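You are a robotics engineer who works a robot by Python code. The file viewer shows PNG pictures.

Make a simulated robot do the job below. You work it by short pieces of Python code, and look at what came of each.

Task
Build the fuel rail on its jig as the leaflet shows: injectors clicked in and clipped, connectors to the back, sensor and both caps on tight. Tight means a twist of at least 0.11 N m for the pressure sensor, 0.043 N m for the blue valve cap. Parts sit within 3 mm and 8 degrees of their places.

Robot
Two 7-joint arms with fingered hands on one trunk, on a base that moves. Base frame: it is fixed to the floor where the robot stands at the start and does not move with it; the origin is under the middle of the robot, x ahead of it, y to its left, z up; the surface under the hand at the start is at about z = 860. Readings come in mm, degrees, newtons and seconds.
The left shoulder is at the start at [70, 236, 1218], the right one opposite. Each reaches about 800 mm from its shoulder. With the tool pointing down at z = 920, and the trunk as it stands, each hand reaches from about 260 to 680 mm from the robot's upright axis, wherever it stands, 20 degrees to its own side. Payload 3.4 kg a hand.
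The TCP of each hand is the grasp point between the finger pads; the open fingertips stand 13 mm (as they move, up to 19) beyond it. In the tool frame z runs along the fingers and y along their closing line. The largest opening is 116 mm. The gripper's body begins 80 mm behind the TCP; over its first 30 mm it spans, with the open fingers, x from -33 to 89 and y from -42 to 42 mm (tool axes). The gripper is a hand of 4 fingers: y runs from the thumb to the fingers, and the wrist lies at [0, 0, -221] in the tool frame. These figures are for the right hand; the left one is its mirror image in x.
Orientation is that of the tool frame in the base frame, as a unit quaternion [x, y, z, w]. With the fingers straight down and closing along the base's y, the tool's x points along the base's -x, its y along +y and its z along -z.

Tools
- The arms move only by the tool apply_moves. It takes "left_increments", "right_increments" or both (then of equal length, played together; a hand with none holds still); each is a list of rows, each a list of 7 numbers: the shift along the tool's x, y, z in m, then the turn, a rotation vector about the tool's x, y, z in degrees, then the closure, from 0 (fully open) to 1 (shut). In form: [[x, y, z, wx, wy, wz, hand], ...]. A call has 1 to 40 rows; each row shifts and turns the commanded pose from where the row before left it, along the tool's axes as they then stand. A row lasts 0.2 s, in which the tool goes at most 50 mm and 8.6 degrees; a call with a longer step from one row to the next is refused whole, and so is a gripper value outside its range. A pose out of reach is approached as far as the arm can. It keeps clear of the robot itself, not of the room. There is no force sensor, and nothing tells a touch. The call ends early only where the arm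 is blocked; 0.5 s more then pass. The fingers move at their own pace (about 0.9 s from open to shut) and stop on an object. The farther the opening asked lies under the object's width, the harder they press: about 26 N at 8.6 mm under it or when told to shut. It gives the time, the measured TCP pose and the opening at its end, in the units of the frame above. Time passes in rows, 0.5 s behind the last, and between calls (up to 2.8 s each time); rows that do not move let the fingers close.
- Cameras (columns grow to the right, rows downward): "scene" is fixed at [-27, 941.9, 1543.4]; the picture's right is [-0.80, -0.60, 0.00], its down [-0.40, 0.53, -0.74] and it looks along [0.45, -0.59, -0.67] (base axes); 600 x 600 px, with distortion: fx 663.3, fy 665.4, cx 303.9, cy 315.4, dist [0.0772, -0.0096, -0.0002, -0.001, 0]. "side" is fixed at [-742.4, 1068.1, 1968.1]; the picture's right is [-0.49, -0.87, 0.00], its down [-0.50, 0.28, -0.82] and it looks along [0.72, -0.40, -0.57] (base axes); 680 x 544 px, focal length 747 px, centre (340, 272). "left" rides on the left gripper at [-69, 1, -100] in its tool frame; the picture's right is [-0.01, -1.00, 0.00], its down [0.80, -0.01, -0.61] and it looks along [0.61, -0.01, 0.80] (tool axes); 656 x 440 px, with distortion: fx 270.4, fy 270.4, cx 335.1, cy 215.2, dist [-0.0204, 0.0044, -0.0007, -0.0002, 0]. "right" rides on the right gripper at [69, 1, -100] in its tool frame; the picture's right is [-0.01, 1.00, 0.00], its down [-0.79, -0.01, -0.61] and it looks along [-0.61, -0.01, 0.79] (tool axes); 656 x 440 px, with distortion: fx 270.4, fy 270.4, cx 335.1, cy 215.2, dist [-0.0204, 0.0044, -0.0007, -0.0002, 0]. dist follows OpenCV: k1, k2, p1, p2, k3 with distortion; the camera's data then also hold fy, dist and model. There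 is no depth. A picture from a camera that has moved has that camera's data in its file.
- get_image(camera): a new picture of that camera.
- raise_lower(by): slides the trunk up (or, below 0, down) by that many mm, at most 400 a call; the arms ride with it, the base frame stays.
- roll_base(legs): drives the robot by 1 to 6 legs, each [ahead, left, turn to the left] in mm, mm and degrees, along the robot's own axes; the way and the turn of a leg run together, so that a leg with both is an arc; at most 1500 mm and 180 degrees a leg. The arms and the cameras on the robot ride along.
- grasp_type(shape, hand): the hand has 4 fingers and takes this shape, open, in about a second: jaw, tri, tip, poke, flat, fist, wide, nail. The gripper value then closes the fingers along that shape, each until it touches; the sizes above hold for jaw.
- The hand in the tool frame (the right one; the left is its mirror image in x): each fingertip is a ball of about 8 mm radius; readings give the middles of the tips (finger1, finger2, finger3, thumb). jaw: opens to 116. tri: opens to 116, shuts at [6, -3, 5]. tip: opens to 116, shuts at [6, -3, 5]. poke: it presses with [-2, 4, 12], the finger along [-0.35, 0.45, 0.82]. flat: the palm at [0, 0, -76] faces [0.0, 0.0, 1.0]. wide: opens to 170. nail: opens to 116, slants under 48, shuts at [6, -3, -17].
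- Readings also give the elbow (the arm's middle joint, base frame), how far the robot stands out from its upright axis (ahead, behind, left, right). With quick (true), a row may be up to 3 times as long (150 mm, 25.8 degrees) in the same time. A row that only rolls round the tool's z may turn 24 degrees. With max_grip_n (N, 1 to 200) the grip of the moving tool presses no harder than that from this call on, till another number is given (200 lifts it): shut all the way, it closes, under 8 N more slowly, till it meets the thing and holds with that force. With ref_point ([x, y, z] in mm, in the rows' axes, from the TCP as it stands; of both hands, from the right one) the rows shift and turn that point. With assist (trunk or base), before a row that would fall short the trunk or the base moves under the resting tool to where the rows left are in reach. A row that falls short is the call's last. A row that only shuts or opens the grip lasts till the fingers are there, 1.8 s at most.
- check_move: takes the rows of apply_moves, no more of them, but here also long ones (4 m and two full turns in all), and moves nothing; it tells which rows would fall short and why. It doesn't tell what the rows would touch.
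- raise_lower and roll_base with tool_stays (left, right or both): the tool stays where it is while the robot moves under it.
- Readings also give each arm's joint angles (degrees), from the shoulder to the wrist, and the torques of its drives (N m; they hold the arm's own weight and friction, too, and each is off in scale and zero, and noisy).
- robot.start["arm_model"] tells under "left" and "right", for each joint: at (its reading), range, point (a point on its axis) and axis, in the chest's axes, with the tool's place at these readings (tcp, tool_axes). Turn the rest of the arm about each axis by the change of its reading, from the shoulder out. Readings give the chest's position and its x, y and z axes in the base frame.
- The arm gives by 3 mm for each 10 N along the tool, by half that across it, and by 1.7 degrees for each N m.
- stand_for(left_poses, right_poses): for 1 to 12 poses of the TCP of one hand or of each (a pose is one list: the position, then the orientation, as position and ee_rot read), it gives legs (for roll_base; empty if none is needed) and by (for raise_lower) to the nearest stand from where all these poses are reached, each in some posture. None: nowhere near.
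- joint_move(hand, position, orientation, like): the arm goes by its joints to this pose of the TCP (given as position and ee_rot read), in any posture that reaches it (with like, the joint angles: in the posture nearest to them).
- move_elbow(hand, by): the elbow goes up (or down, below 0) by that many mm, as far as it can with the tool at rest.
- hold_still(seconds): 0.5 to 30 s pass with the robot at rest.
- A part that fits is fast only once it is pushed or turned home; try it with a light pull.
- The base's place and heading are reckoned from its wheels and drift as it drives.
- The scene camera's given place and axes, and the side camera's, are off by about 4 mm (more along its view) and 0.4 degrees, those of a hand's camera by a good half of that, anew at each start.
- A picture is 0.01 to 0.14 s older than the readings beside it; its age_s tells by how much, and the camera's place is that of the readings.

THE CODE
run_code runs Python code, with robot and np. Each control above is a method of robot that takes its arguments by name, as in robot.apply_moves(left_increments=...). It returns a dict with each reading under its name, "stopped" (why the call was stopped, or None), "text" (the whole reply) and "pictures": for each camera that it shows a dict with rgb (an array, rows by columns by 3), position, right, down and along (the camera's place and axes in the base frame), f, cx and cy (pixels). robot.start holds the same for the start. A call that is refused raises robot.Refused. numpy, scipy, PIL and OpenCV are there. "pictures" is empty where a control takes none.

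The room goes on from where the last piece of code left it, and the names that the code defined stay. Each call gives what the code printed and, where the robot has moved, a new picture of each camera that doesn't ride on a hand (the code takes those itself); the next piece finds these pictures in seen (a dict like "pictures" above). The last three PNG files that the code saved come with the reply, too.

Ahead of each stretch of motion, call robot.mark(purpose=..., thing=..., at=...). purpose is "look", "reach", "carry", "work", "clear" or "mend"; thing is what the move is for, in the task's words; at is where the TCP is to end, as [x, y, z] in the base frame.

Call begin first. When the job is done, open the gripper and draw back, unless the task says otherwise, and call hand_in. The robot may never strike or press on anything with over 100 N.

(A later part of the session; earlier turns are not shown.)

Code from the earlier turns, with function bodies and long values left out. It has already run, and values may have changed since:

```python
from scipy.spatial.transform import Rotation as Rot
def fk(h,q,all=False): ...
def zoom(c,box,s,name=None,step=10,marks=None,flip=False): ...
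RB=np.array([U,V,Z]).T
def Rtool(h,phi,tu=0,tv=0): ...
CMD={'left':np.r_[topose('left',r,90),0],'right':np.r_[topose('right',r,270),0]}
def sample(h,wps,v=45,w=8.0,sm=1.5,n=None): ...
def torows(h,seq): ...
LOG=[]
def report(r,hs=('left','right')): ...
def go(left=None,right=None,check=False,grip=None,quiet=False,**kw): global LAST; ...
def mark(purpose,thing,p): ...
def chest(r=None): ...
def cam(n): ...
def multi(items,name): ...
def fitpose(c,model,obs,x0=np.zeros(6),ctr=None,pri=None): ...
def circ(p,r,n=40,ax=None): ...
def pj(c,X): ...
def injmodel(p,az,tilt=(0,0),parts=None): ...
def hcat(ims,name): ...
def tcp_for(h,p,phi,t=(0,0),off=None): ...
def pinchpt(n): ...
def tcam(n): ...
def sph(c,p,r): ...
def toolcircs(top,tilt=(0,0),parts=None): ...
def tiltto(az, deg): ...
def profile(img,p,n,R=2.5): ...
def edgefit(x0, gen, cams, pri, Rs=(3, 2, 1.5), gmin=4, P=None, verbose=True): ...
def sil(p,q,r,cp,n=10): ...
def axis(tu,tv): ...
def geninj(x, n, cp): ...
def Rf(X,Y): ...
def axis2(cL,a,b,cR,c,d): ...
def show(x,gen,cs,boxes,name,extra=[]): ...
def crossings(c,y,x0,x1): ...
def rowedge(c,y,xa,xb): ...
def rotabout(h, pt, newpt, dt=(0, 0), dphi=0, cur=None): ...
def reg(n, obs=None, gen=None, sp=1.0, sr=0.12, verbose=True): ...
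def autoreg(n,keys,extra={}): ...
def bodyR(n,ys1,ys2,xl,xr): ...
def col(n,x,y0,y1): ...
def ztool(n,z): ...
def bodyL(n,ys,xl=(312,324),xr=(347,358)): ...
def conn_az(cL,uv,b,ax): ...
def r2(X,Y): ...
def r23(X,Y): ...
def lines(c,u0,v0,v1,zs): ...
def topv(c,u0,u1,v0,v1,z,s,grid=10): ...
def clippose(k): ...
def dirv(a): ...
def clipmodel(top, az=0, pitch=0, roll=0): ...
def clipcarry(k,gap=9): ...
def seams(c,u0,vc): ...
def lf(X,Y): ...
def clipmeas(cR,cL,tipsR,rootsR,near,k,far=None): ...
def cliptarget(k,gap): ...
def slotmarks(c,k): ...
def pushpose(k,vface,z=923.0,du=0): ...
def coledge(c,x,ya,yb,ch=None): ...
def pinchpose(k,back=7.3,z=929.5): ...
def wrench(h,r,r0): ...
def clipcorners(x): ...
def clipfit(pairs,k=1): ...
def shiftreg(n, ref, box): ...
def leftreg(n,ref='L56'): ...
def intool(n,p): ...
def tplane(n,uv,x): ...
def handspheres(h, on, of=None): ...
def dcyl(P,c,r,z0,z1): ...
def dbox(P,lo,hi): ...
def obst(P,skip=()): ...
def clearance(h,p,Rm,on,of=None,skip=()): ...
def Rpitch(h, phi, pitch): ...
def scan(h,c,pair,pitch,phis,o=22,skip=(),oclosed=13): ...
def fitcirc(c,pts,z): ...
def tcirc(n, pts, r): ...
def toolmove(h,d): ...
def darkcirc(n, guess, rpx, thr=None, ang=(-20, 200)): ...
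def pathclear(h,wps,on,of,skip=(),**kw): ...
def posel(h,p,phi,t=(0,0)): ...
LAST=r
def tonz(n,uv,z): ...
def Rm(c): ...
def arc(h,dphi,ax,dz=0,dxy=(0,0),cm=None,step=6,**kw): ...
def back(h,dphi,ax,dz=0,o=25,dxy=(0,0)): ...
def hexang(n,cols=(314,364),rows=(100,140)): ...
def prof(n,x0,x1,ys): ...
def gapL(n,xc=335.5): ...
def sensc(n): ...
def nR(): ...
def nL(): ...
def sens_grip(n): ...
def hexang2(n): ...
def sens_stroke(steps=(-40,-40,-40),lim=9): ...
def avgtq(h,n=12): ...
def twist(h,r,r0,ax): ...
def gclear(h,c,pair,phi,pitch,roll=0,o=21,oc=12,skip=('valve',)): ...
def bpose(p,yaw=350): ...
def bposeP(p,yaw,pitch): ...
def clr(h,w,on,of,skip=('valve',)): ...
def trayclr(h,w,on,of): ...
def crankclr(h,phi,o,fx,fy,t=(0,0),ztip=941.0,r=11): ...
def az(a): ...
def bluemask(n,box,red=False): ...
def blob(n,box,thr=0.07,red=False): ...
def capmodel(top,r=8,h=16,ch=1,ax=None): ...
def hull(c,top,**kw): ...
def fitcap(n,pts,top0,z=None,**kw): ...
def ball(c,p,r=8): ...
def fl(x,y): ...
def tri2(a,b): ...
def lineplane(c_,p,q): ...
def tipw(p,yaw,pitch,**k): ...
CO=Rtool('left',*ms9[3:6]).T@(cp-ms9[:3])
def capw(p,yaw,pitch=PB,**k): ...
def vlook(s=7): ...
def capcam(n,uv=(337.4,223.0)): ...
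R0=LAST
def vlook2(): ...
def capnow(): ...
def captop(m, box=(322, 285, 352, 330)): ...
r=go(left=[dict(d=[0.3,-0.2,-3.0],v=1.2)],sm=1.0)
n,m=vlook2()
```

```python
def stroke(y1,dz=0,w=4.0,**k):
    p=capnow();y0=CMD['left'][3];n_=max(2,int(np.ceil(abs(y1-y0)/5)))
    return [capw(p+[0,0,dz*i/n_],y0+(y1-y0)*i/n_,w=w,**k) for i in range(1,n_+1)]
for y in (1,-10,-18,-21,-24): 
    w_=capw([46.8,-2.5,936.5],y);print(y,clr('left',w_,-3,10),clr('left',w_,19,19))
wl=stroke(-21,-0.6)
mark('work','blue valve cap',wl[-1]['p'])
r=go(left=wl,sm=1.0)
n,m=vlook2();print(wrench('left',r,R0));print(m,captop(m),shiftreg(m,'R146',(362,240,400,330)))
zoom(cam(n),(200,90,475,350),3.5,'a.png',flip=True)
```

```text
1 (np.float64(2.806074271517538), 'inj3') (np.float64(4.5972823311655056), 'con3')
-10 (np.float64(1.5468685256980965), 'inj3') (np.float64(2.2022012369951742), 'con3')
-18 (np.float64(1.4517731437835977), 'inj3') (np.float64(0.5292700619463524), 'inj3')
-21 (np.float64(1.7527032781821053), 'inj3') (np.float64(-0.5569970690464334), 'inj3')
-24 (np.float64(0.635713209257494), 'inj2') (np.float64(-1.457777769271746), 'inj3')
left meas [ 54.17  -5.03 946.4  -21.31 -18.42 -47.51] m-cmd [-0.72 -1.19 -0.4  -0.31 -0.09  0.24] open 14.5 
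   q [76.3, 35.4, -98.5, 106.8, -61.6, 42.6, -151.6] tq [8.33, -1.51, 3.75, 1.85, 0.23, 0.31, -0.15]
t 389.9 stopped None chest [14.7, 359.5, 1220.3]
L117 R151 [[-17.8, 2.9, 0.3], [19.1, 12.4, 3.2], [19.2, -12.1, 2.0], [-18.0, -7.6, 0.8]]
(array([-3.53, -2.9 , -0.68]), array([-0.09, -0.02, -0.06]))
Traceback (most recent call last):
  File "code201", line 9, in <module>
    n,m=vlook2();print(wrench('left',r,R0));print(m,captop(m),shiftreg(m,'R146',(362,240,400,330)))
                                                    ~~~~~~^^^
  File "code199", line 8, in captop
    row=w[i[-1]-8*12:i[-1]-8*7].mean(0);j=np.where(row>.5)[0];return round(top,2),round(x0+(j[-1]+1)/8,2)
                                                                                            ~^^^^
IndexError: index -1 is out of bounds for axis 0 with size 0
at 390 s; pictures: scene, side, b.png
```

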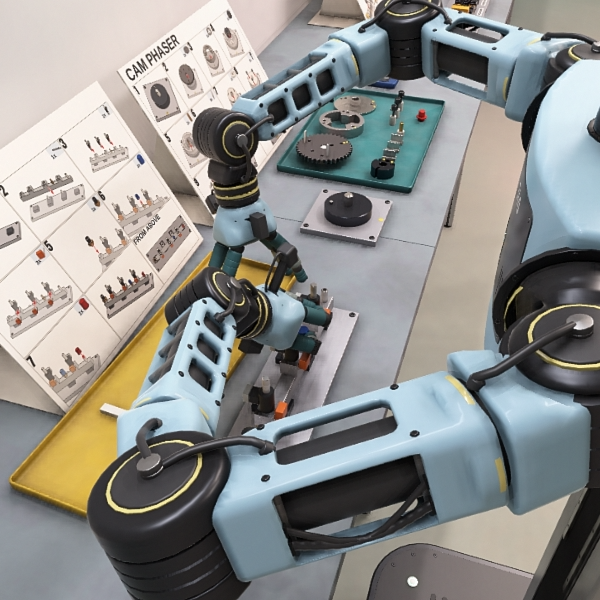

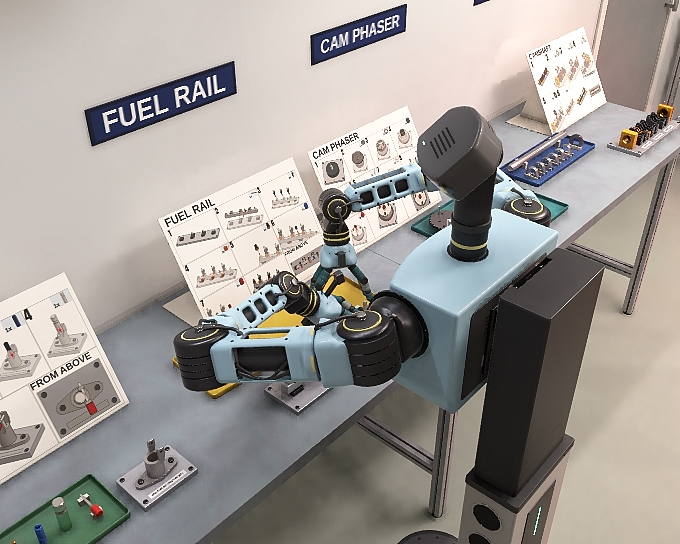

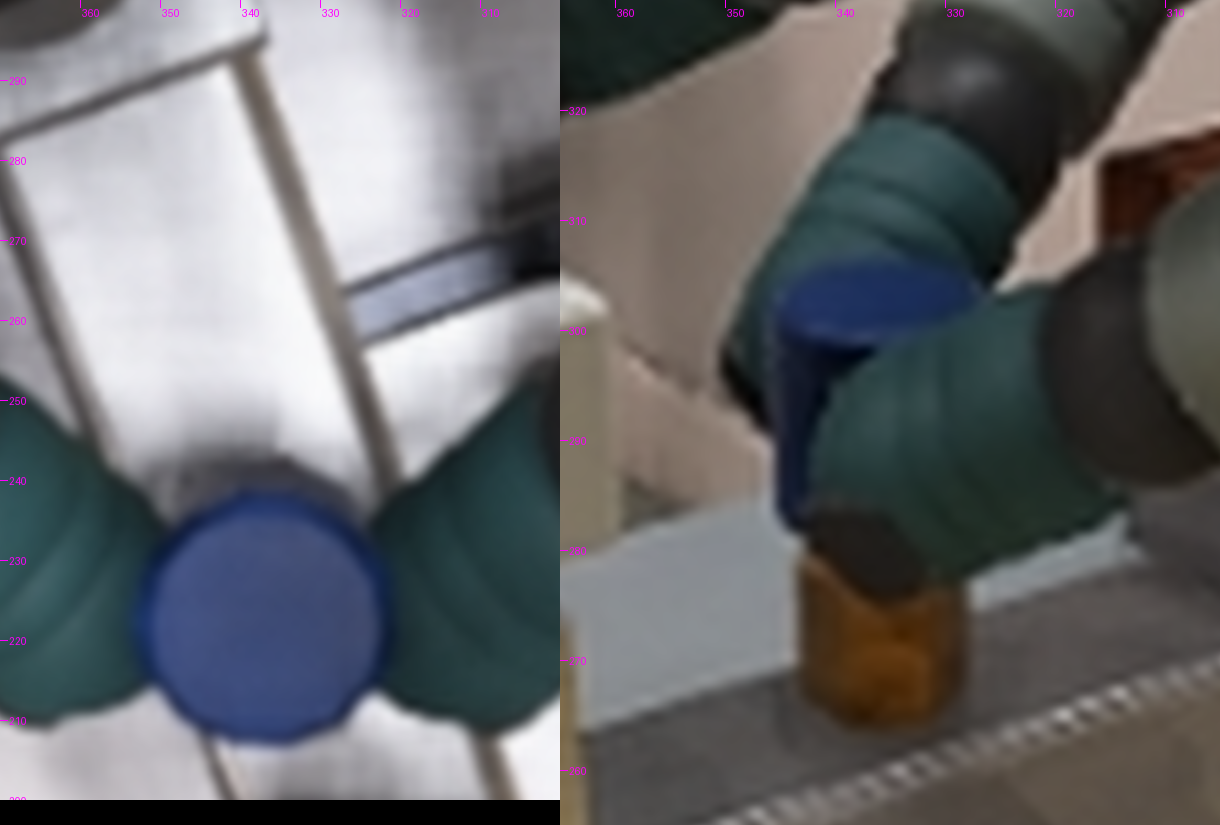

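```python
R1=LAST
mark('work','blue valve cap',CMD['left'][:3]+[0,0,2.8])
r=go(left=[dict(d=[0,0,2.8],v=1.4)],sm=0.8)
n,m=vlook2();print(wrench('left',r,R1));print(shiftreg(m,'R151',(362,240,400,330)),shiftreg(m,'R151',(330,297,346,309)),shiftreg(n,'L117',(330,270,380,330)))
```

```text
left meas [ 53.89  -4.93 946.9  -21.22 -18.47 -47.53] m-cmd [-1.01 -1.09 -2.7  -0.22 -0.14  0.22] open 14.4 
   q [76.3, 35.5, -98.4, 106.8, -61.5, 42.8, -151.6] tq [10.28, -1.11, 5.63, 1.82, 0.49, -0.09, -0.08]
t 390.6 stopped None chest [15.1, 359.2, 1220.2]
L118 R152 [[-17.8, 2.9, 0.3], [19.1, 12.4, 3.2], [19.0, -13.2, 3.6], [-18.0, -7.6, 0.8]]
(array([-1.23,  1.31,  4.55]), array([-0.02,  0.06,  0.05]))
(array([-0.29,  0.47], dtype=float32), 0.9852794236412853) (array([0.09, 0.05], dtype=float32), 0.7825260291888476) (array([ 0.07, -0.44], dtype=float32), 0.987996341236903)
at 391 s; pictures: scene, side, b.png
```

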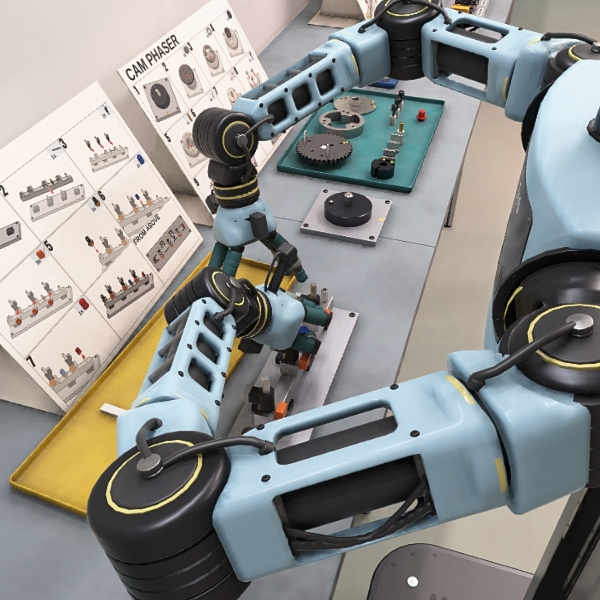

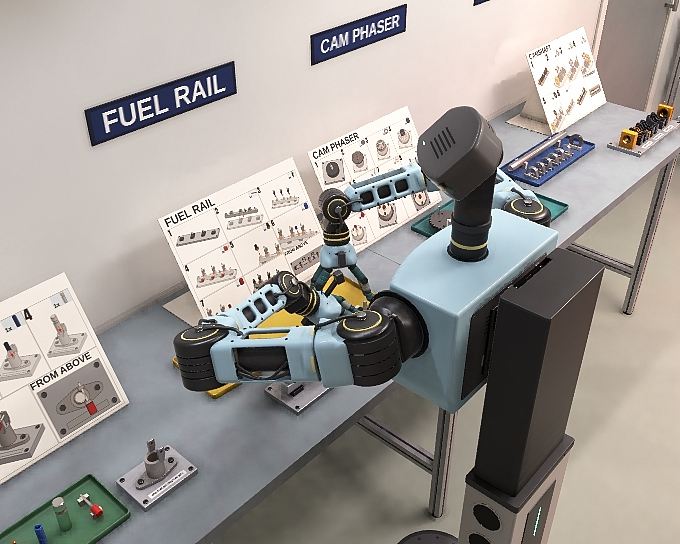

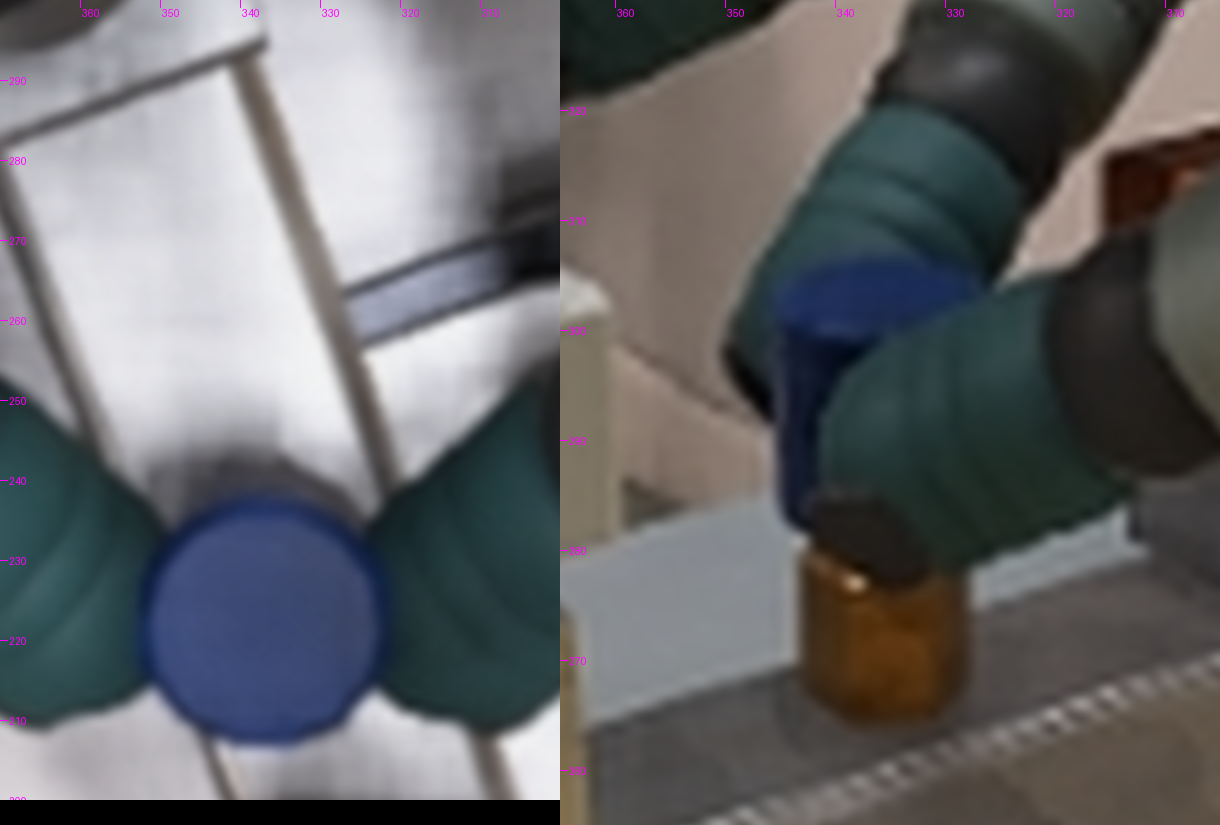

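```python
R2=LAST
r=go(left=[dict(d=[0,0,1.6],v=1.2)],sm=0.8)
n,m=vlook2();print(wrench('left',r,R2));print(shiftreg(m,'R152',(362,240,400,330)),shiftreg(m,'R152',(330,297,346,309)),shiftreg(n,'L118',(330,270,380,330)))
```

```text
left meas [ 54.62  -4.65 947.9  -21.13 -18.45 -47.58] m-cmd [-0.28 -0.81 -3.3  -0.13 -0.11  0.17] open 14.4 
   q [76.3, 35.5, -98.3, 106.9, -61.5, 42.8, -151.5] tq [11.68, -0.67, 7.81, 2.62, 0.86, -0.76, -0.17]
t 391.4 stopped None chest [14.5, 359.3, 1219.5]
L119 R153 [[-19.2, 4.2, 0.5], [19.1, 12.4, 3.2], [19.0, -13.2, 3.6], [-18.0, -7.6, 0.8]]
(array([0.71, 0.61, 4.8 ]), array([ 0.1 , -0.05, -0.  ]))
(array([0.66, 0.03], dtype=float32), 0.9964636121946944) (array([1.5 , 0.03], dtype=float32), 0.8840936119214409) (array([ 0.14, -0.03], dtype=float32), 0.9986103381038833)
at 391 s; pictures: scene, side, b.png
```

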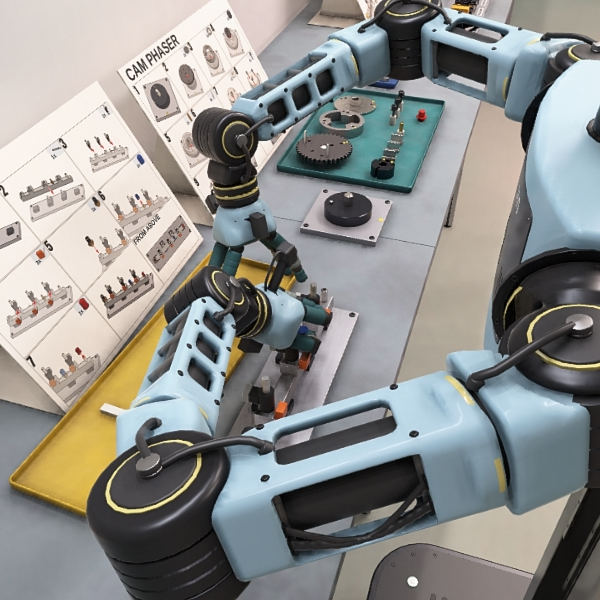

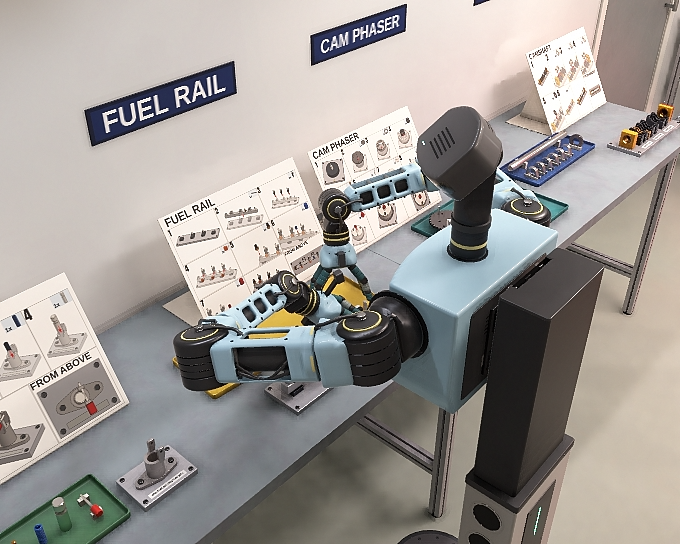

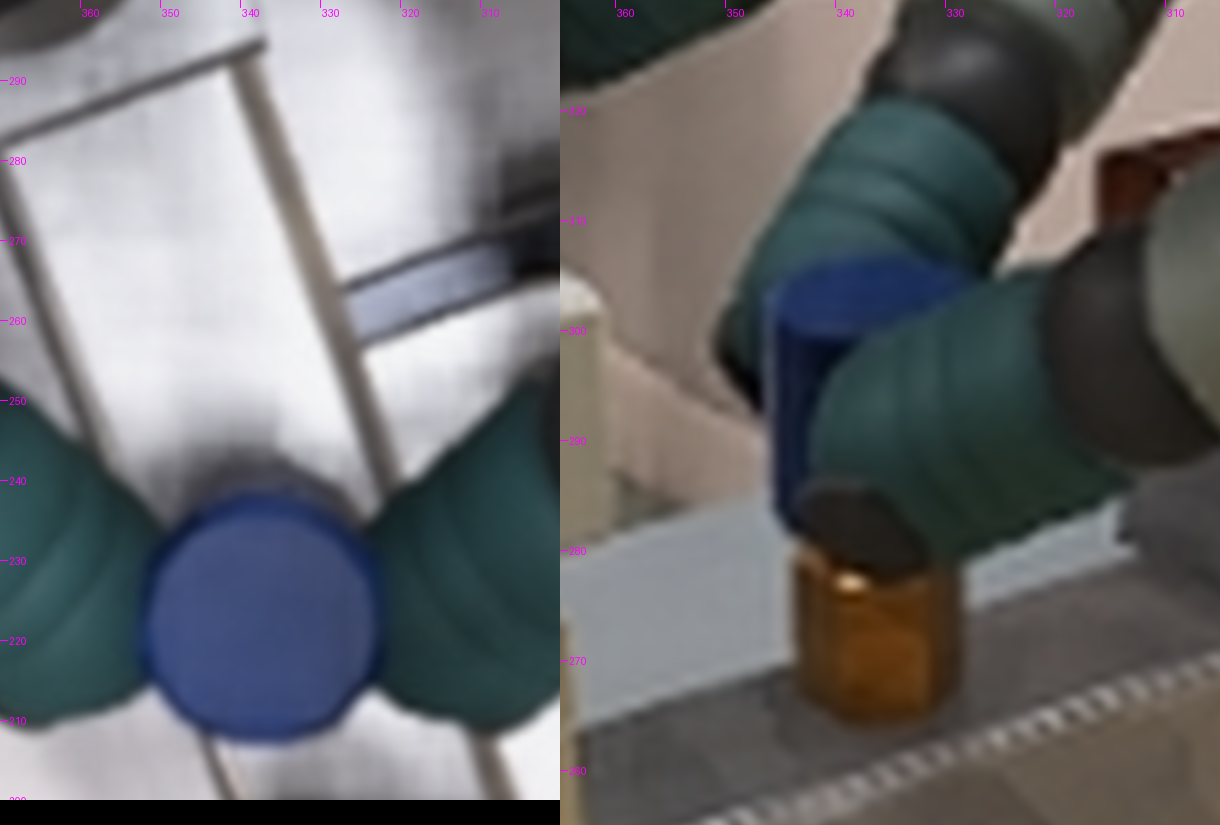

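```python
def regress(h,r):
    q=np.array(r[h+'_joint angles']);c_,Rc=chest(r);p,R,pts,axs=fk(h,q,True);g=Rc.T@np.array([0,0,1.])
    # parameters: upper arm moment, forearm moment, hand moment (3), forearm+hand mass, hand mass, offsets
    sh,el,wr=pts[1],pts[3],pts[5];rows=[]
    for j,(a,pt) in enumerate(zip(axs,pts)):
        T=lambda v:a@np.cross(v,g)/1000
        rows.append([T(el-sh)*(j<3),T(wr-el)*(j<5)]+[T(R[:,k]*100) for k in range(3)]+[float(j==k) for k in range(7)])
    return np.array(rows)
def gravfit(h,idx):
    A=np.concatenate([regress(h,LOG[i][1]) for i in idx]);b=np.concatenate([LOG[i][1][h+'_joint torques'] for i in idx]);w=np.tile(1/np.array([.7,.7,.5,.35,.08,.08,.04]),len(idx))
    x=np.linalg.lstsq(A*w[:,None],b*w,rcond=None)[0];print((b-A@x).reshape(-1,7).std(0));return x
def absforce(h,r,x,off):
    q=np.array(r[h+'_joint angles']);c_,Rc=chest(r);p,R,pts,axs=fk(h,q,True);p=p+R@np.asarray(off,float)
    J=np.array([np.r_[np.cross(a,p-pt)/1000,a] for a,pt in zip(axs,pts)]);d=np.array(r[h+'_joint torques'])-regress(h,r)@x;w=1/np.array([.7,.7,.5,.35,.08,.08,.04])
    A=np.vstack([J*w[:,None],np.c_[np.zeros((3,3)),np.eye(3)/.05]]);s=np.linalg.lstsq(A,np.r_[d*w,0,0,0],rcond=None)[0];return (RB.T@Rc@s[:3]).round(1),(RB.T@Rc@s[3:]).round(3)
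N=len(LOG);print([(i,LOG[i][1]['time']) for i in range(N-18,N)])
free=[0,1,11,43,N-17]+[i for i in range(N-16,N-4) if LOG[i][1]['time']!=364.0]
GL=gravfit('left',free);print(GL)
for i in range(N-9,N): print(LOG[i][1]['time'],absforce('left',LOG[i][1],GL,CO))
```

```text
[(161, 356.3), (162, 358.0), (163, 361.5), (164, 364.0), (165, 366.2), (166, 368.6), (167, 370.6), (168, 377.1), (169, 378.4), (170, 381.7), (171, 383.0), (172, 384.0), (173, 385.3), (174, 386.5), (175, 387.5), (176, 389.9), (177, 390.6), (178, 391.4)]
[0.4  0.33 0.12 0.17 0.05 0.05 0.03]
[38.6  15.11 -0.09  0.13  8.94  0.16 -0.92 -0.04  0.47  0.35 -0.03 -0.13]
381.7 (array([ 0.1, -0.2, -0.1]), array([ 0.01, -0.01, -0.01]))
383.0 (array([ 1.4,  0.1, -0.9]), array([-0.01,  0.  ,  0.01]))
384.0 (array([ 1.4,  0.2, -0.9]), array([ 0.  , -0.  , -0.01]))
385.3 (array([ 1.3,  0.4, -0.9]), array([-0.02,  0.  ,  0.02]))
386.5 (array([-0.3,  0.5,  0.3]), array([0.  , 0.01, 0.  ]))
387.5 (array([ 0.6,  0.5, -3.6]), array([-0.01, -0.  , -0.  ]))
389.9 (array([-0.2, -2.1, -3.9]), array([ 0.01, -0.01, -0.02]))
390.6 (array([-1.4, -0.9,  0.8]), array([-0.02,  0.01,  0.01]))
391.4 (array([-0.3, -0. ,  5.6]), array([ 0.01, -0.01, -0.01]))
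at 391 s; pictures: none, as the robot has not moved
```

```python
def Ryp(h,yaw,pitch,roll):
    # yaw = azimuth of the camera, pitch leans the fingers toward it, roll about the level forward axis
    R_=Rtool(h,yaw,*tiltto(yaw,pitch));return Rot.from_rotvec(np.radians(roll)*az(yaw)).as_matrix()@R_
def nailsup(n,o,fy):
    b=np.radians(45+22*o/116);Nn=np.array([0,fy*np.sin(b),np.cos(b)]);L=np.array([0,-fy*np.cos(b),np.sin(b)])
    return 8.7*(n@Nn)+5.5*abs(n@L)+4.5*abs(n[0])
def orbclr(h,R_,o,fx,fy,ztip,r,k=8):
    off=np.array([fx*19,fy*(o/2+8),5]);P,Rr=handspheres(h,o,o);a=np.radians(np.arange(0,360,360/k))
    W0=(P-off)@R_.T+np.array([46.8,-2.5,ztip]);W=np.concatenate([W0+[r*np.cos(x),r*np.sin(x),0] for x in a]);RR=np.tile(Rr,len(a))
    D_=obst(W,('valve',));kk=min(D_,key=lambda k:(D_[k]-RR).min());return round(float((D_[kk]-RR).min()),1),kk
res=[]
import time;t0=time.time()
for yaw in range(-40,141,10):
    for pitch in (30,45,55,65,75):
        for o in (14,25,45,70,116):
            for fy in (1,-1):
                for rl in (0,12,24,36):
                    for sg in ((1,) if rl==0 else (1,-1)):
                        R_=Ryp('left',yaw,pitch,rl*sg);ns=nailsup(R_.T@[0,0,-1.],o,fy)
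                        if ns>7.7: continue
                        cl,kk=orbclr('left',R_,o,1,fy,940.5,6.5,4)
                        if cl>2: res.append((cl,yaw,pitch,rl*sg,o,fy,round(ns,1),kk))
print(time.time()-t0,len(res))
for yaw in range(-40,141,10):
    print(yaw,sorted([x for x in res if x[1]==yaw],reverse=True)[:4])
```

```text
12.933009386062622 188
-40 [(2.3, -40, 55, -24, 116, -1, np.float64(5.4), 'con2')]
-30 []
-20 [(2.5, -20, 30, 36, 14, 1, np.float64(7.2), 'inj2')]
-10 []
0 []
10 []
20 []
30 [(2.1, 30, 65, 24, 116, 1, np.float64(4.6), 'inj2')]
40 [(5.4, 40, 65, 24, 116, 1, np.float64(4.6), 'inj3'), (4.8, 40, 55, 12, 116, 1, np.float64(7.1), 'inj2'), (3.7, 40, 75, 24, 116, 1, np.float64(3.6), 'inj2'), (3.3, 40, 65, 12, 116, 1, np.float64(6.3), 'inj2')]
50 [(13.7, 50, 75, 12, 70, -1, np.float64(7.5), 'con2'), (7.3, 50, 55, 12, 116, 1, np.float64(7.1), 'inj2'), (6.6, 50, 75, 24, 116, 1, np.float64(3.6), 'inj2'), (6.2, 50, 65, 12, 116, 1, np.float64(6.3), 'inj2')]
60 [(10.3, 60, 75, 12, 70, -1, np.float64(7.5), 'con2'), (9.2, 60, 55, 12, 116, 1, np.float64(7.1), 'inj2'), (8.5, 60, 75, 24, 70, 1, np.float64(4.3), 'inj2'), (8.4, 60, 65, 12, 116, 1, np.float64(6.3), 'inj2')]
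70 [(11.5, 70, 55, 12, 116, 1, np.float64(7.1), 'inj2'), (11.0, 70, 65, 12, 116, 1, np.float64(6.3), 'inj2'), (11.0, 70, 65, 12, 70, 1, np.float64(6.9), 'clip3'), (10.7, 70, 75, 12, 70, -1, np.float64(7.5), 'con2')]
80 [(12.9, 80, 75, 0, 70, -1, np.float64(6.7), 'inj1'), (12.2, 80, 65, 0, 116, 1, np.float64(7.7), 'inj2'), (11.9, 80, 75, 0, 116, 1, np.float64(6.5), 'clip2'), (11.1, 80, 75, 12, 70, -1, np.float64(7.5), 'inj3')]
90 [(13.9, 90, 75, 0, 70, -1, np.float64(6.7), 'clip3'), (11.7, 90, 75, 0, 116, 1, np.float64(6.5), 'inlet'), (11.7, 90, 65, 0, 116, 1, np.float64(7.7), 'inlet'), (8.7, 90, 75, 12, 70, -1, np.float64(7.5), 'inj3')]
100 [(17.1, 100, 75, 0, 116, 1, np.float64(6.5), 'clip2'), (16.1, 100, 65, 0, 116, 1, np.float64(7.7), 'inj2'), (11.0, 100, 75, -12, 116, 1, np.float64(7.6), 'inj2'), (11.0, 100, 75, -12, 70, 1, np.float64(7.5), 'inj2')]
110 [(16.9, 110, 75, 0, 116, 1, np.float64(6.5), 'clip3'), (16.5, 110, 65, 0, 116, 1, np.float64(7.7), 'inj2'), (13.3, 110, 75, -12, 116, 1, np.float64(7.6), 'inj2'), (11.2, 110, 55, 12, 116, 1, np.float64(7.1), 'inj3')]
120 [(14.3, 120, 65, 0, 116, 1, np.float64(7.7), 'inj3'), (13.8, 120, 75, -12, 116, 1, np.float64(7.6), 'clip3'), (11.5, 120, 75, 0, 116, 1, np.float64(6.5), 'clip3'), (10.3, 120, 75, -12, 70, 1, np.float64(7.5), 'con3')]
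130 [(13.6, 130, 75, -12, 70, 1, np.float64(7.5), 'con3'), (13.5, 130, 75, 0, 70, 1, np.float64(6.7), 'inlet'), (9.5, 130, 75, -12, 116, 1, np.float64(7.6), 'clip3'), (8.0, 130, 75, 0, 116, 1, np.float64(6.5), 'inj3')]
140 [(10.1, 140, 75, 0, 70, 1, np.float64(6.7), 'clip3'), (9.6, 140, 75, -12, 70, 1, np.float64(7.5), 'clip3'), (7.2, 140, 65, 12, 70, 1, np.float64(6.9), 'inj3'), (5.7, 140, 55, 24, 45, 1, np.float64(6.9), 'inj3')]
at 391 s; pictures: none, as the robot has not moved
```

```python
def topt(h,R_,near):
    z=R_[:,2];ax=np.cross([0,0,-1.],z);s=np.linalg.norm(ax);rv=ax/s*np.arctan2(s,-z[2])
    x=Rot.from_rotvec(-rv).as_matrix()@R_[:,0];c_=x if h=='right' else -x;phi=np.degrees(np.arctan2(c_[1],c_[0]));phi+=360*np.round((near-phi)/360);return phi,np.degrees(rv[:2])
q0=np.array(LAST['left_joint angles'])
for yaw in (50,58,66):
    for pitch in (58,66):
        for o,rl in ((80,12),(80,18),(100,10),(100,16),(116,8),(116,14)):
            R_=Ryp('left',yaw,pitch,rl);n0=R_.T@[0,0,-1.]
            ns=max(nailsup(R_.T@(np.array([0,0,-1.])*np.cos(.25)+az(a)*np.sin(.25)),o,1) for a in range(0,360,30))
            p=np.array([46.8,-2.5,941])-R_@[19,o/2+8,5];ph,t=topt('left',R_,yaw)
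            print(yaw,pitch,o,rl,orbclr('left',R_,o,1,1,940.5,8),round(nailsup(n0,o,1),1),round(ns,1),'wrist',(p+R_@[0,0,-221]).round(),'low',(p+R_@[19,-o/2-8,5]).round())
```

```text
50 58 80 12 (1.6, 'inj2') 7.4 9.3 wrist [ -12. -190. 1064.] low [119. -63. 921.]
50 58 80 18 (3.8, 'inj2') 6.7 8.7 wrist [  -3. -198. 1055.] low [117. -61. 911.]
50 58 100 10 (4.0, 'inj2') 7.4 9.2 wrist [  -8. -193. 1065.] low [134. -76. 921.]
50 58 100 16 (5.8, 'inj2') 6.6 8.6 wrist [   1. -202. 1056.] low [132. -74. 909.]
50 58 116 8 (4.8, 'inj2') 7.4 9.2 wrist [  -5. -196. 1066.] low [147. -87. 923.]
50 58 116 14 (5.9, 'inj2') 6.6 8.6 wrist [   4. -204. 1057.] low [145. -85. 909.]
50 66 80 12 (0.7, 'inj2') 6.6 8.7 wrist [ -28. -200. 1038.] low [119. -63. 921.]
50 66 80 18 (2.4, 'inj2') 5.9 8.1 wrist [ -20. -206. 1030.] low [117. -61. 911.]
50 66 100 10 (3.0, 'inj2') 6.6 8.6 wrist [ -23. -204. 1039.] low [134. -76. 921.]
50 66 100 16 (4.4, 'inj2') 5.9 8.0 wrist [ -15. -210. 1030.] low [132. -74. 909.]
50 66 116 8 (4.1, 'inj2') 6.7 8.7 wrist [ -19. -207. 1040.] low [147. -87. 923.]
50 66 116 14 (4.9, 'inj2') 5.9 8.0 wrist [ -12. -213. 1031.] low [145. -85. 909.]
58 58 80 12 (5.4, 'inj2') 7.4 9.3 wrist [  14. -196. 1064.] low [126. -52. 921.]
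58 58 80 18 (7.3, 'inj2') 6.7 8.7 wrist [  25. -203. 1055.] low [124. -51. 911.]
58 58 100 10 (6.7, 'inj2') 7.4 9.2 wrist [  19. -199. 1065.] low [144. -63. 921.]
58 58 100 16 (7.8, 'inj2') 6.6 8.7 wrist [  30. -206. 1056.] low [141. -62. 909.]
58 58 116 8 (6.4, 'inj2') 7.4 9.3 wrist [  22. -201. 1066.] low [158. -72. 923.]
58 58 116 14 (7.4, 'inj2') 6.6 8.7 wrist [  33. -208. 1057.] low [155. -70. 909.]
58 66 80 12 (4.7, 'inj2') 6.6 8.6 wrist [   1. -208. 1038.] low [126. -52. 921.]
58 66 80 18 (6.2, 'inj2') 5.9 8.0 wrist [   9. -213. 1030.] low [124. -51. 911.]
58 66 100 10 (6.1, 'inj2') 6.6 8.6 wrist [   6. -211. 1039.] low [144. -63. 921.]
58 66 100 16 (7.0, 'inj2') 5.9 8.0 wrist [  14. -217. 1030.] low [141. -62. 909.]
58 66 116 8 (5.8, 'inj2') 6.7 8.6 wrist [  10. -214. 1040.] low [158. -72. 923.]
58 66 116 14 (6.7, 'inj2') 5.9 8.1 wrist [  18. -219. 1031.] low [155. -70. 909.]
66 58 80 12 (8.8, 'inj2') 7.4 9.3 wrist [  42. -199. 1064.] low [133. -41. 921.]
66 58 80 18 (4.8, 'inlet') 6.7 8.7 wrist [  53. -204. 1055.] low [130. -40. 911.]
66 58 100 10 (8.6, 'inj2') 7.4 9.3 wrist [  47. -201. 1065.] low [151. -49. 921.]
66 58 100 16 (9.7, 'inj2') 6.6 8.7 wrist [  58. -206. 1056.] low [149. -48. 909.]
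66 58 116 8 (8.2, 'inj2') 7.4 9.3 wrist [  50. -203. 1066.] low [166. -56. 923.]
66 58 116 14 (9.3, 'inj2') 6.6 8.7 wrist [  61. -208. 1057.] low [164. -55. 909.]
66 66 80 12 (8.2, 'inj2') 6.6 8.6 wrist [  30. -212. 1038.] low [133. -41. 921.]
66 66 80 18 (9.4, 'inj2') 5.9 8.1 wrist [  39. -216. 1030.] low [130. -40. 911.]
66 66 100 10 (8.2, 'inj2') 6.6 8.6 wrist [  35. -215. 1039.] low [151. -49. 921.]
66 66 100 16 (9.1, 'inj2') 5.9 8.1 wrist [  44. -219. 1030.] low [149. -48. 909.]
66 66 116 8 (7.9, 'inj2') 6.7 8.7 wrist [  40. -217. 1040.] low [166. -56. 923.]
66 66 116 14 (8.8, 'inj2') 5.9 8.1 wrist [  49. -221. 1031.] low [164. -55. 909.]
at 391 s; pictures: none, as the robot has not moved
```

```python
def crw(tip,yaw=60,pitch=58,roll=14,o=105,**k):
    R_=Ryp('left',yaw,pitch,roll);ph,t=topt('left',R_,yaw);return dict(p=np.asarray(tip,float)-R_@[19,o/2+8,5],phi=ph,t=t,o=o,**k)
def pathclr(h,wps,skip=('valve',),**kw):
    out=[]
    for q in sample(h,wps,**kw):
        o=116*(1-q[6]);cl,k=clearance(h,q[:3],Rtool(h,*q[3:6]),o,o,skip);out.append((round(float(cl),1),k))
    return out
CC=np.array([45.0,-2.0,937.0])   # cap top in the left arm's frame
p0=capnow();print(p0)
w1=[dict(d=[0,0,-1.7],v=2),dict(o=18,n=2)]
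w2=[capw(p0+[-1,0,10],-12,v=6,w=5,o=19),capw(p0+[-2,-1,40],-6,v=20),capw(p0+[-2,-6,72],6,v=30,o=30),crw(CC+[-10,4,66],38,55,4,70),crw(CC+[-3,-7,36],60,58,14,105),crw(CC+[0,-5,16],v=12)]
print(pathclr('left',w1+w2))
rr=go(left=w1+w2,check=True)
```

```text
[ 44.3  -0.2 937.5]
[(2.3, 'inj2'), (2.2, 'inj3'), (2.2, 'inj3'), (3.5, 'inj3'), (5.8, 'inj2'), (9.1, 'inj2'), (14.4, 'inj3'), (26.0, 'inj2'), (34.4, 'inj2'), (37.8, 'inj2'), (36.8, 'inj2'), (34.4, 'inj2'), (31.7, 'inj2'), (28.9, 'inj2'), (26.0, 'inj2'), (21.9, 'inj2'), (17.3, 'inj2'), (15.0, 'inj2'), (16.0, 'inj2'), (18.3, 'inj2'), (16.5, 'inj2'), (15.8, 'inj2')]
22 rows; left hand would fall short: row 18, 19, 20 (row 18: the arm would meet the robot's body; short by 5.0 mm and 2.0 degrees; the last pose is in reach with the trunk moved by 50.0 mm; with assist the robot looks for a place from which the rows are in reach)
left fingertips at the last pose, as now bent (base frame): [[361.0, 354.0, 971.0], [346.0, 374.0, 940.0], [342.0, 350.0, 934.0], [359.0, 343.0, 967.0]]
at 391 s; pictures: scene, side
```

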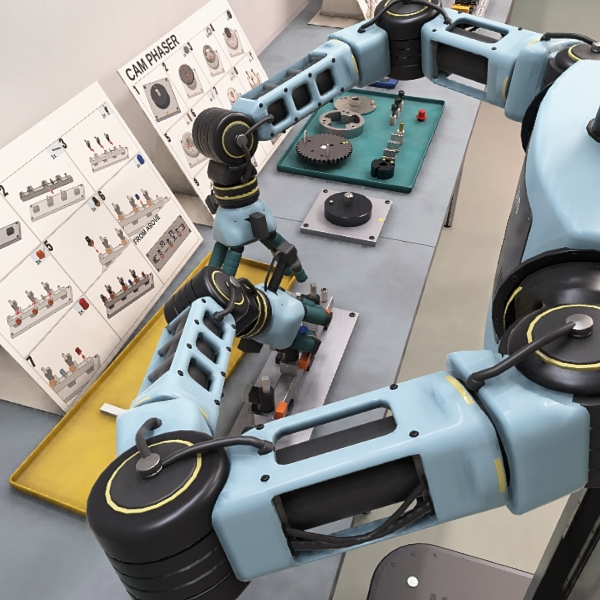

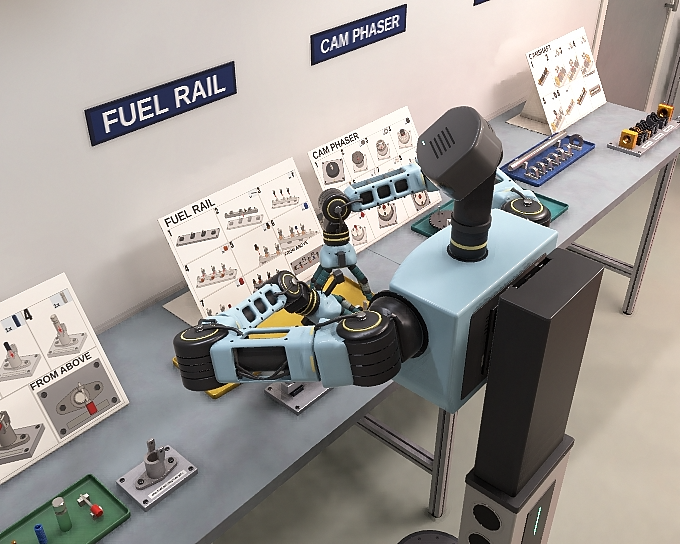

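```python
def chk(h,wps,**kw):
    s=sample(h,wps,**kw);rows=torows(h,s)[:40];return robot.check_move(**{h+'_increments':rows})['text'].split('\n')[0][:170]
for yaw,pitch,rl,o in ((55,52,14,105),(55,48,18,116),(60,45,20,116),(60,40,22,116),(52,55,14,100),(65,35,24,116)):
    R_=Ryp('left',yaw,pitch,rl);n0=R_.T@[0,0,-1.];ns=max(nailsup(R_.T@(np.array([0,0,-1.])*np.cos(.25)+az(a)*np.sin(.25)),o,1) for a in range(0,360,30))
    p=np.array([46.8,-2.5,941])-R_@[19,o/2+8,5]
    w2=[capw(p0+[-1,0,10],-12,v=6,w=5,o=19),capw(p0+[-2,-1,40],-6,v=20),capw(p0+[-2,-4,68],6,v=30,o=30),crw(CC+[-10,8,58],35,50,4,70),crw(CC+[-3,0,28],yaw,pitch,rl,o),crw(CC+[0,-12,8],yaw,pitch,rl,o,v=12)]
    print(yaw,pitch,rl,o,orbclr('left',R_,o,1,1,940.5,8),round(nailsup(n0,o,1),1),round(ns,1),'wrist',(p+R_@[0,0,-221]).round(),min(pathclr('left',w2)[4:]),chk('left',w2))
```

```text
55 52 14 105 (7.5, 'inj2') 7.3 9.2 wrist [  30. -194. 1076.] (11.0, 'inj2') left hand would fall short: row 15, 16, 17, 18 (row 15: the arm would meet the robot's body; short by 4.0 mm and 1.0 degrees; the last pose is in reach with the trunk mov
55 48 18 116 (6.5, 'con3') 6.8 8.8 wrist [  51. -195. 1078.] (12.4, 'inj2') left hand would fall short: row 16, 17, 18, 19 (row 16: the arm would meet the robot's body; short by 6.0 mm and 2.0 degrees; the last pose is in reach with the trunk mov
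60 45 20 116 (5.3, 'con3') 6.6 8.6 wrist [  79. -190. 1081.] (12.7, 'inj2') left hand would fall short: row 17, 18, 19, 20 (row 17: the arm would meet the robot's body; short by 4.0 mm and 2.0 degrees; the last pose is in reach with the trunk mov
60 40 22 116 (2.6, 'con3') 6.5 8.5 wrist [  95. -181. 1088.] (11.8, 'inj3') left hand would fall short: row 19, 20 (row 19: the arm would meet the robot's body; short by 11.0 mm and 0.0 degrees; the last pose is in reach with the trunk moved by 1
52 55 14 100 (6.4, 'inj2') 7.1 9.0 wrist [  12. -196. 1068.] (10.1, 'inj2') left hand would fall short: row 15, 16, 17, 18 (row 15: the arm would meet the robot's body; short by 5.0 mm and 2.0 degrees; the last pose is in reach with the trunk mov
65 35 24 116 (1.7, 'con3') 6.3 8.4 wrist [ 126. -165. 1093.] (11.5, 'jig') every row is in reach
at 391 s; pictures: scene, side
```

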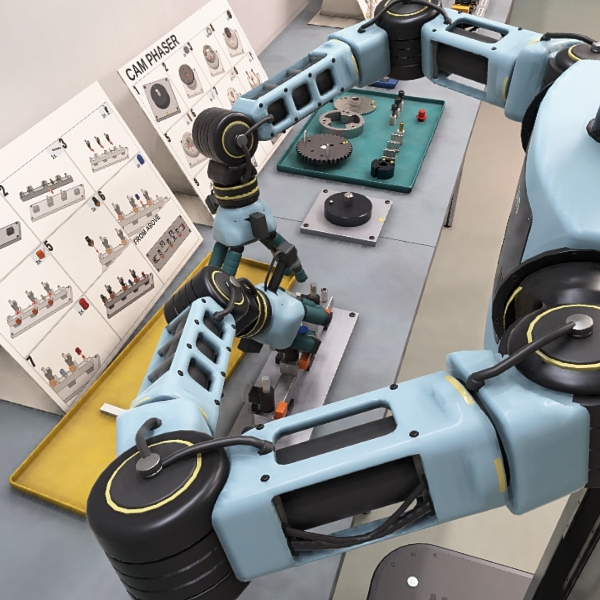

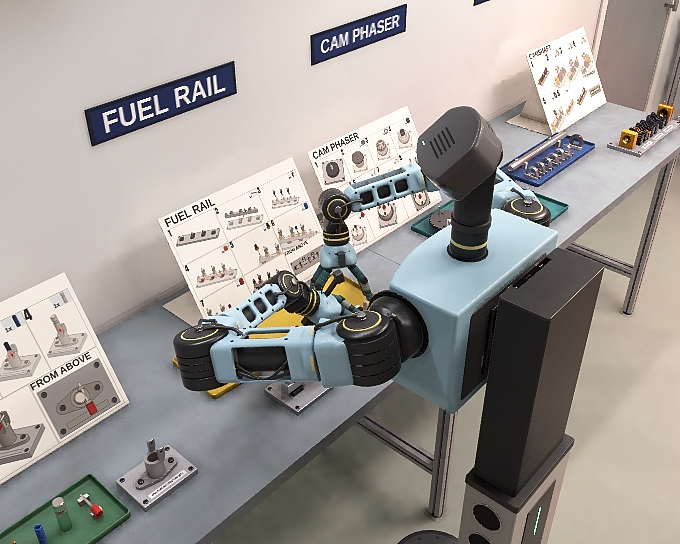

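```python
def wpose(h,w): return posel(h,w['p'],w['phi'],w['t'])
for yaw,pitch,rl,o in ((64,66,12,100),(60,60,14,105),(70,70,8,100)):
    ps=[wpose('left',crw(CC+d,yaw,pitch,rl,o)) for d in ([0,-20,3],[-12,-12,3],[12,-12,3],[0,-10,30])]
    print(yaw,pitch,robot.stand_for(left_poses=ps,right_poses=[posel('right',CMD['right'][:3],CMD['right'][3],CMD['right'][4:6])])['text'])
```

```text
64 66 legs: []
by: 100.0
60 60 legs: []
by: 100.0
70 70 legs: []
by: 100.0
at 391 s; pictures: scene, side
```

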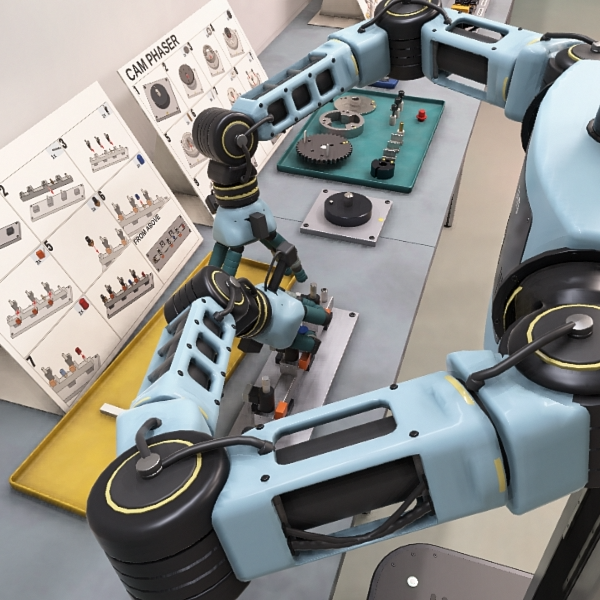

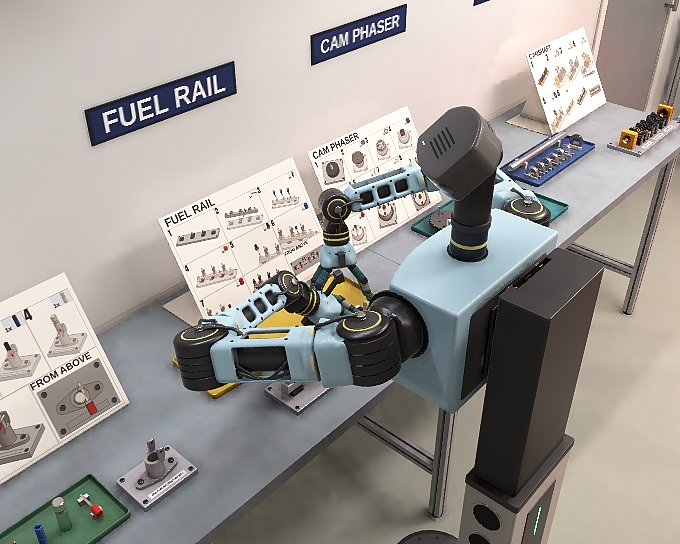

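```python
mark('clear','blue valve cap',CMD['left'][:3]+[0,0,125])
w1=[dict(d=[0,0,-1.9],v=2),dict(o=18.5,n=2),capw(p0+[0,0,6],-13,v=6,w=5,o=19),capw(p0+[-1,0,20],-7,v=12,w=5)]
r=go(left=w1,sm=1.0)
mb=nR();print(mb,captop(mb))
r=robot.raise_lower(by=110,tool_stays='right');LAST=r;print(r['stopped'])
CMD['left'][2]+=110
report(r)
m=nR();print(m,captop(m))
hcat([zoom(cam(mb),(305,255,365,330),10,flip=True),zoom(cam(m),(305,255,365,330),10,flip=True)],'b.png')
```

```text
left meas [ 53.68  -3.38 970.7   -7.01  -6.38 -50.71] m-cmd [-0.78 -2.21 -0.5  -0.01 -0.14  0.05] open 19.4 
   q [85.9, 39.5, -106.4, 118.2, -73.5, 28.0, -126.4] tq [10.28, -0.16, 5.69, 1.59, 0.31, -0.53, -0.13]
t 393.4 stopped None chest [14.8, 358.2, 1219.9]
R154 (np.float64(305.88), np.float64(345.0))
None
left meas [  54.94   -3.39 1079.7    -7.19   -6.72  -50.73] m-cmd [ 0.48 -2.22 -1.5  -0.19 -0.49  0.04] open 19.4 
   q [87.1, 39.5, -107.3, 118.3, -72.3, 27.5, -126.9] tq [10.34, -0.98, 5.98, 1.26, 0.25, -0.48, -0.14]
right meas [113.34  90.29 932.2  414.96 -12.49   8.66] m-cmd [ 2.3   1.05 -3.8  -0.04 -0.2   0.06] open 115.9 
   q [80.6, 33.6, -109.2, 85.8, -80.2, 66.1, -6.4] tq [17.52, 0.07, 4.65, -0.04, 0.08, 0.0, 0.18]
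t 395.6 stopped None chest [15.8, 358.3, 1327.8]
R155 (np.float64(306.0), np.float64(345.62))
at 396 s; pictures: scene, side, b.png
```

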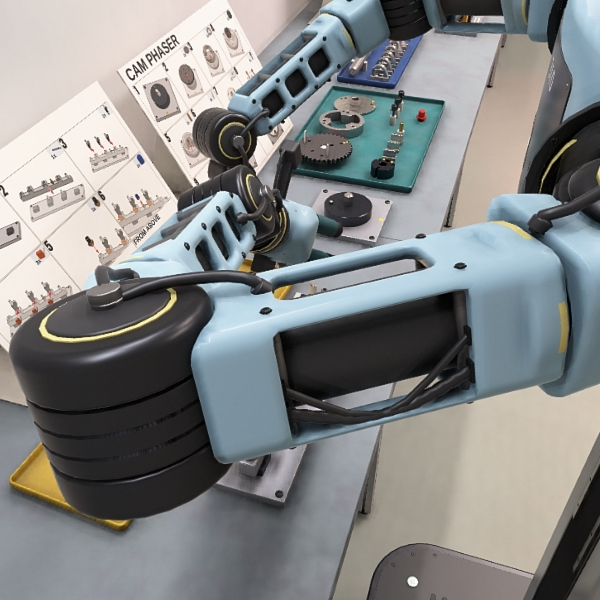

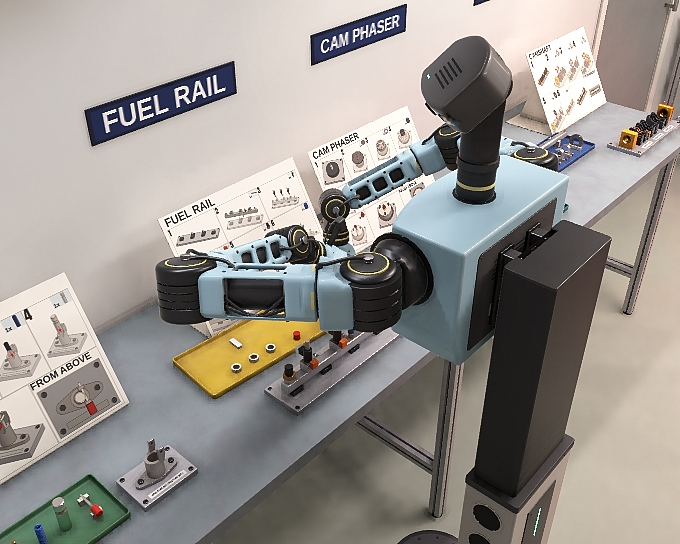

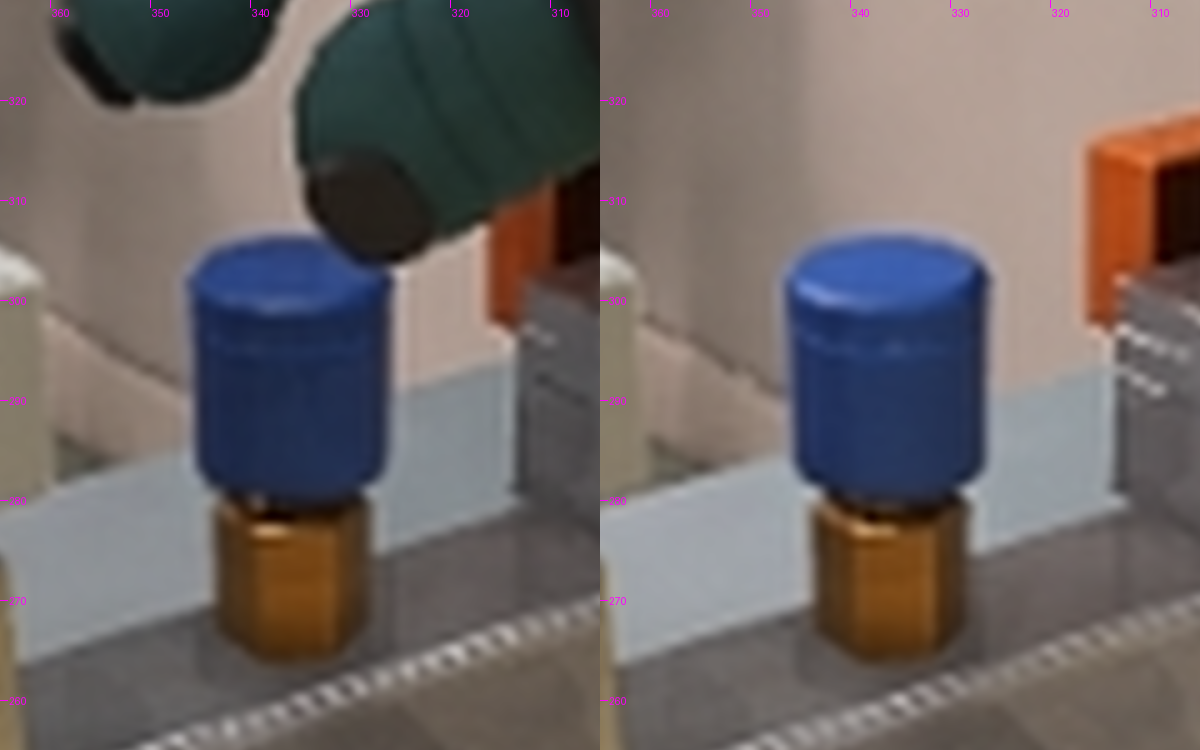

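```python
CK=dict(yaw=64,pitch=66,roll=12,o=100)
w2=[crw(CC+[-10,2,62],40,60,6,70),crw(CC+[-2,-4,30],**CK),crw(CC+[0,-5,15],v=12,**CK)]
print(pathclr('left',w2));print(chk('left',w2+[crw(CC+[0,-14,3],**CK),crw(CC+[12,0,3],**CK),crw(CC+[-12,0,3],**CK)]))
```

```text
[(81.9, 'inj2'), (76.9, 'inj3'), (70.7, 'inj3'), (64.1, 'inj2'), (57.0, 'inj2'), (49.5, 'inj2'), (41.3, 'inj2'), (32.6, 'inj2'), (23.8, 'inj2'), (17.2, 'inj2'), (13.5, 'inj2'), (12.1, 'inj2'), (14.0, 'inj2'), (17.4, 'inj2'), (15.5, 'inj2'), (15.5, 'inj2')]
left hand would fall short: row 7, 8, 9, 10, 11, 12, 13, 14, 15 (row 7: joint 5 at its end (1 is at the shoulder); short by 4.0 mm and 3.0 degrees; another posture of the
at 396 s; pictures: scene, side
```

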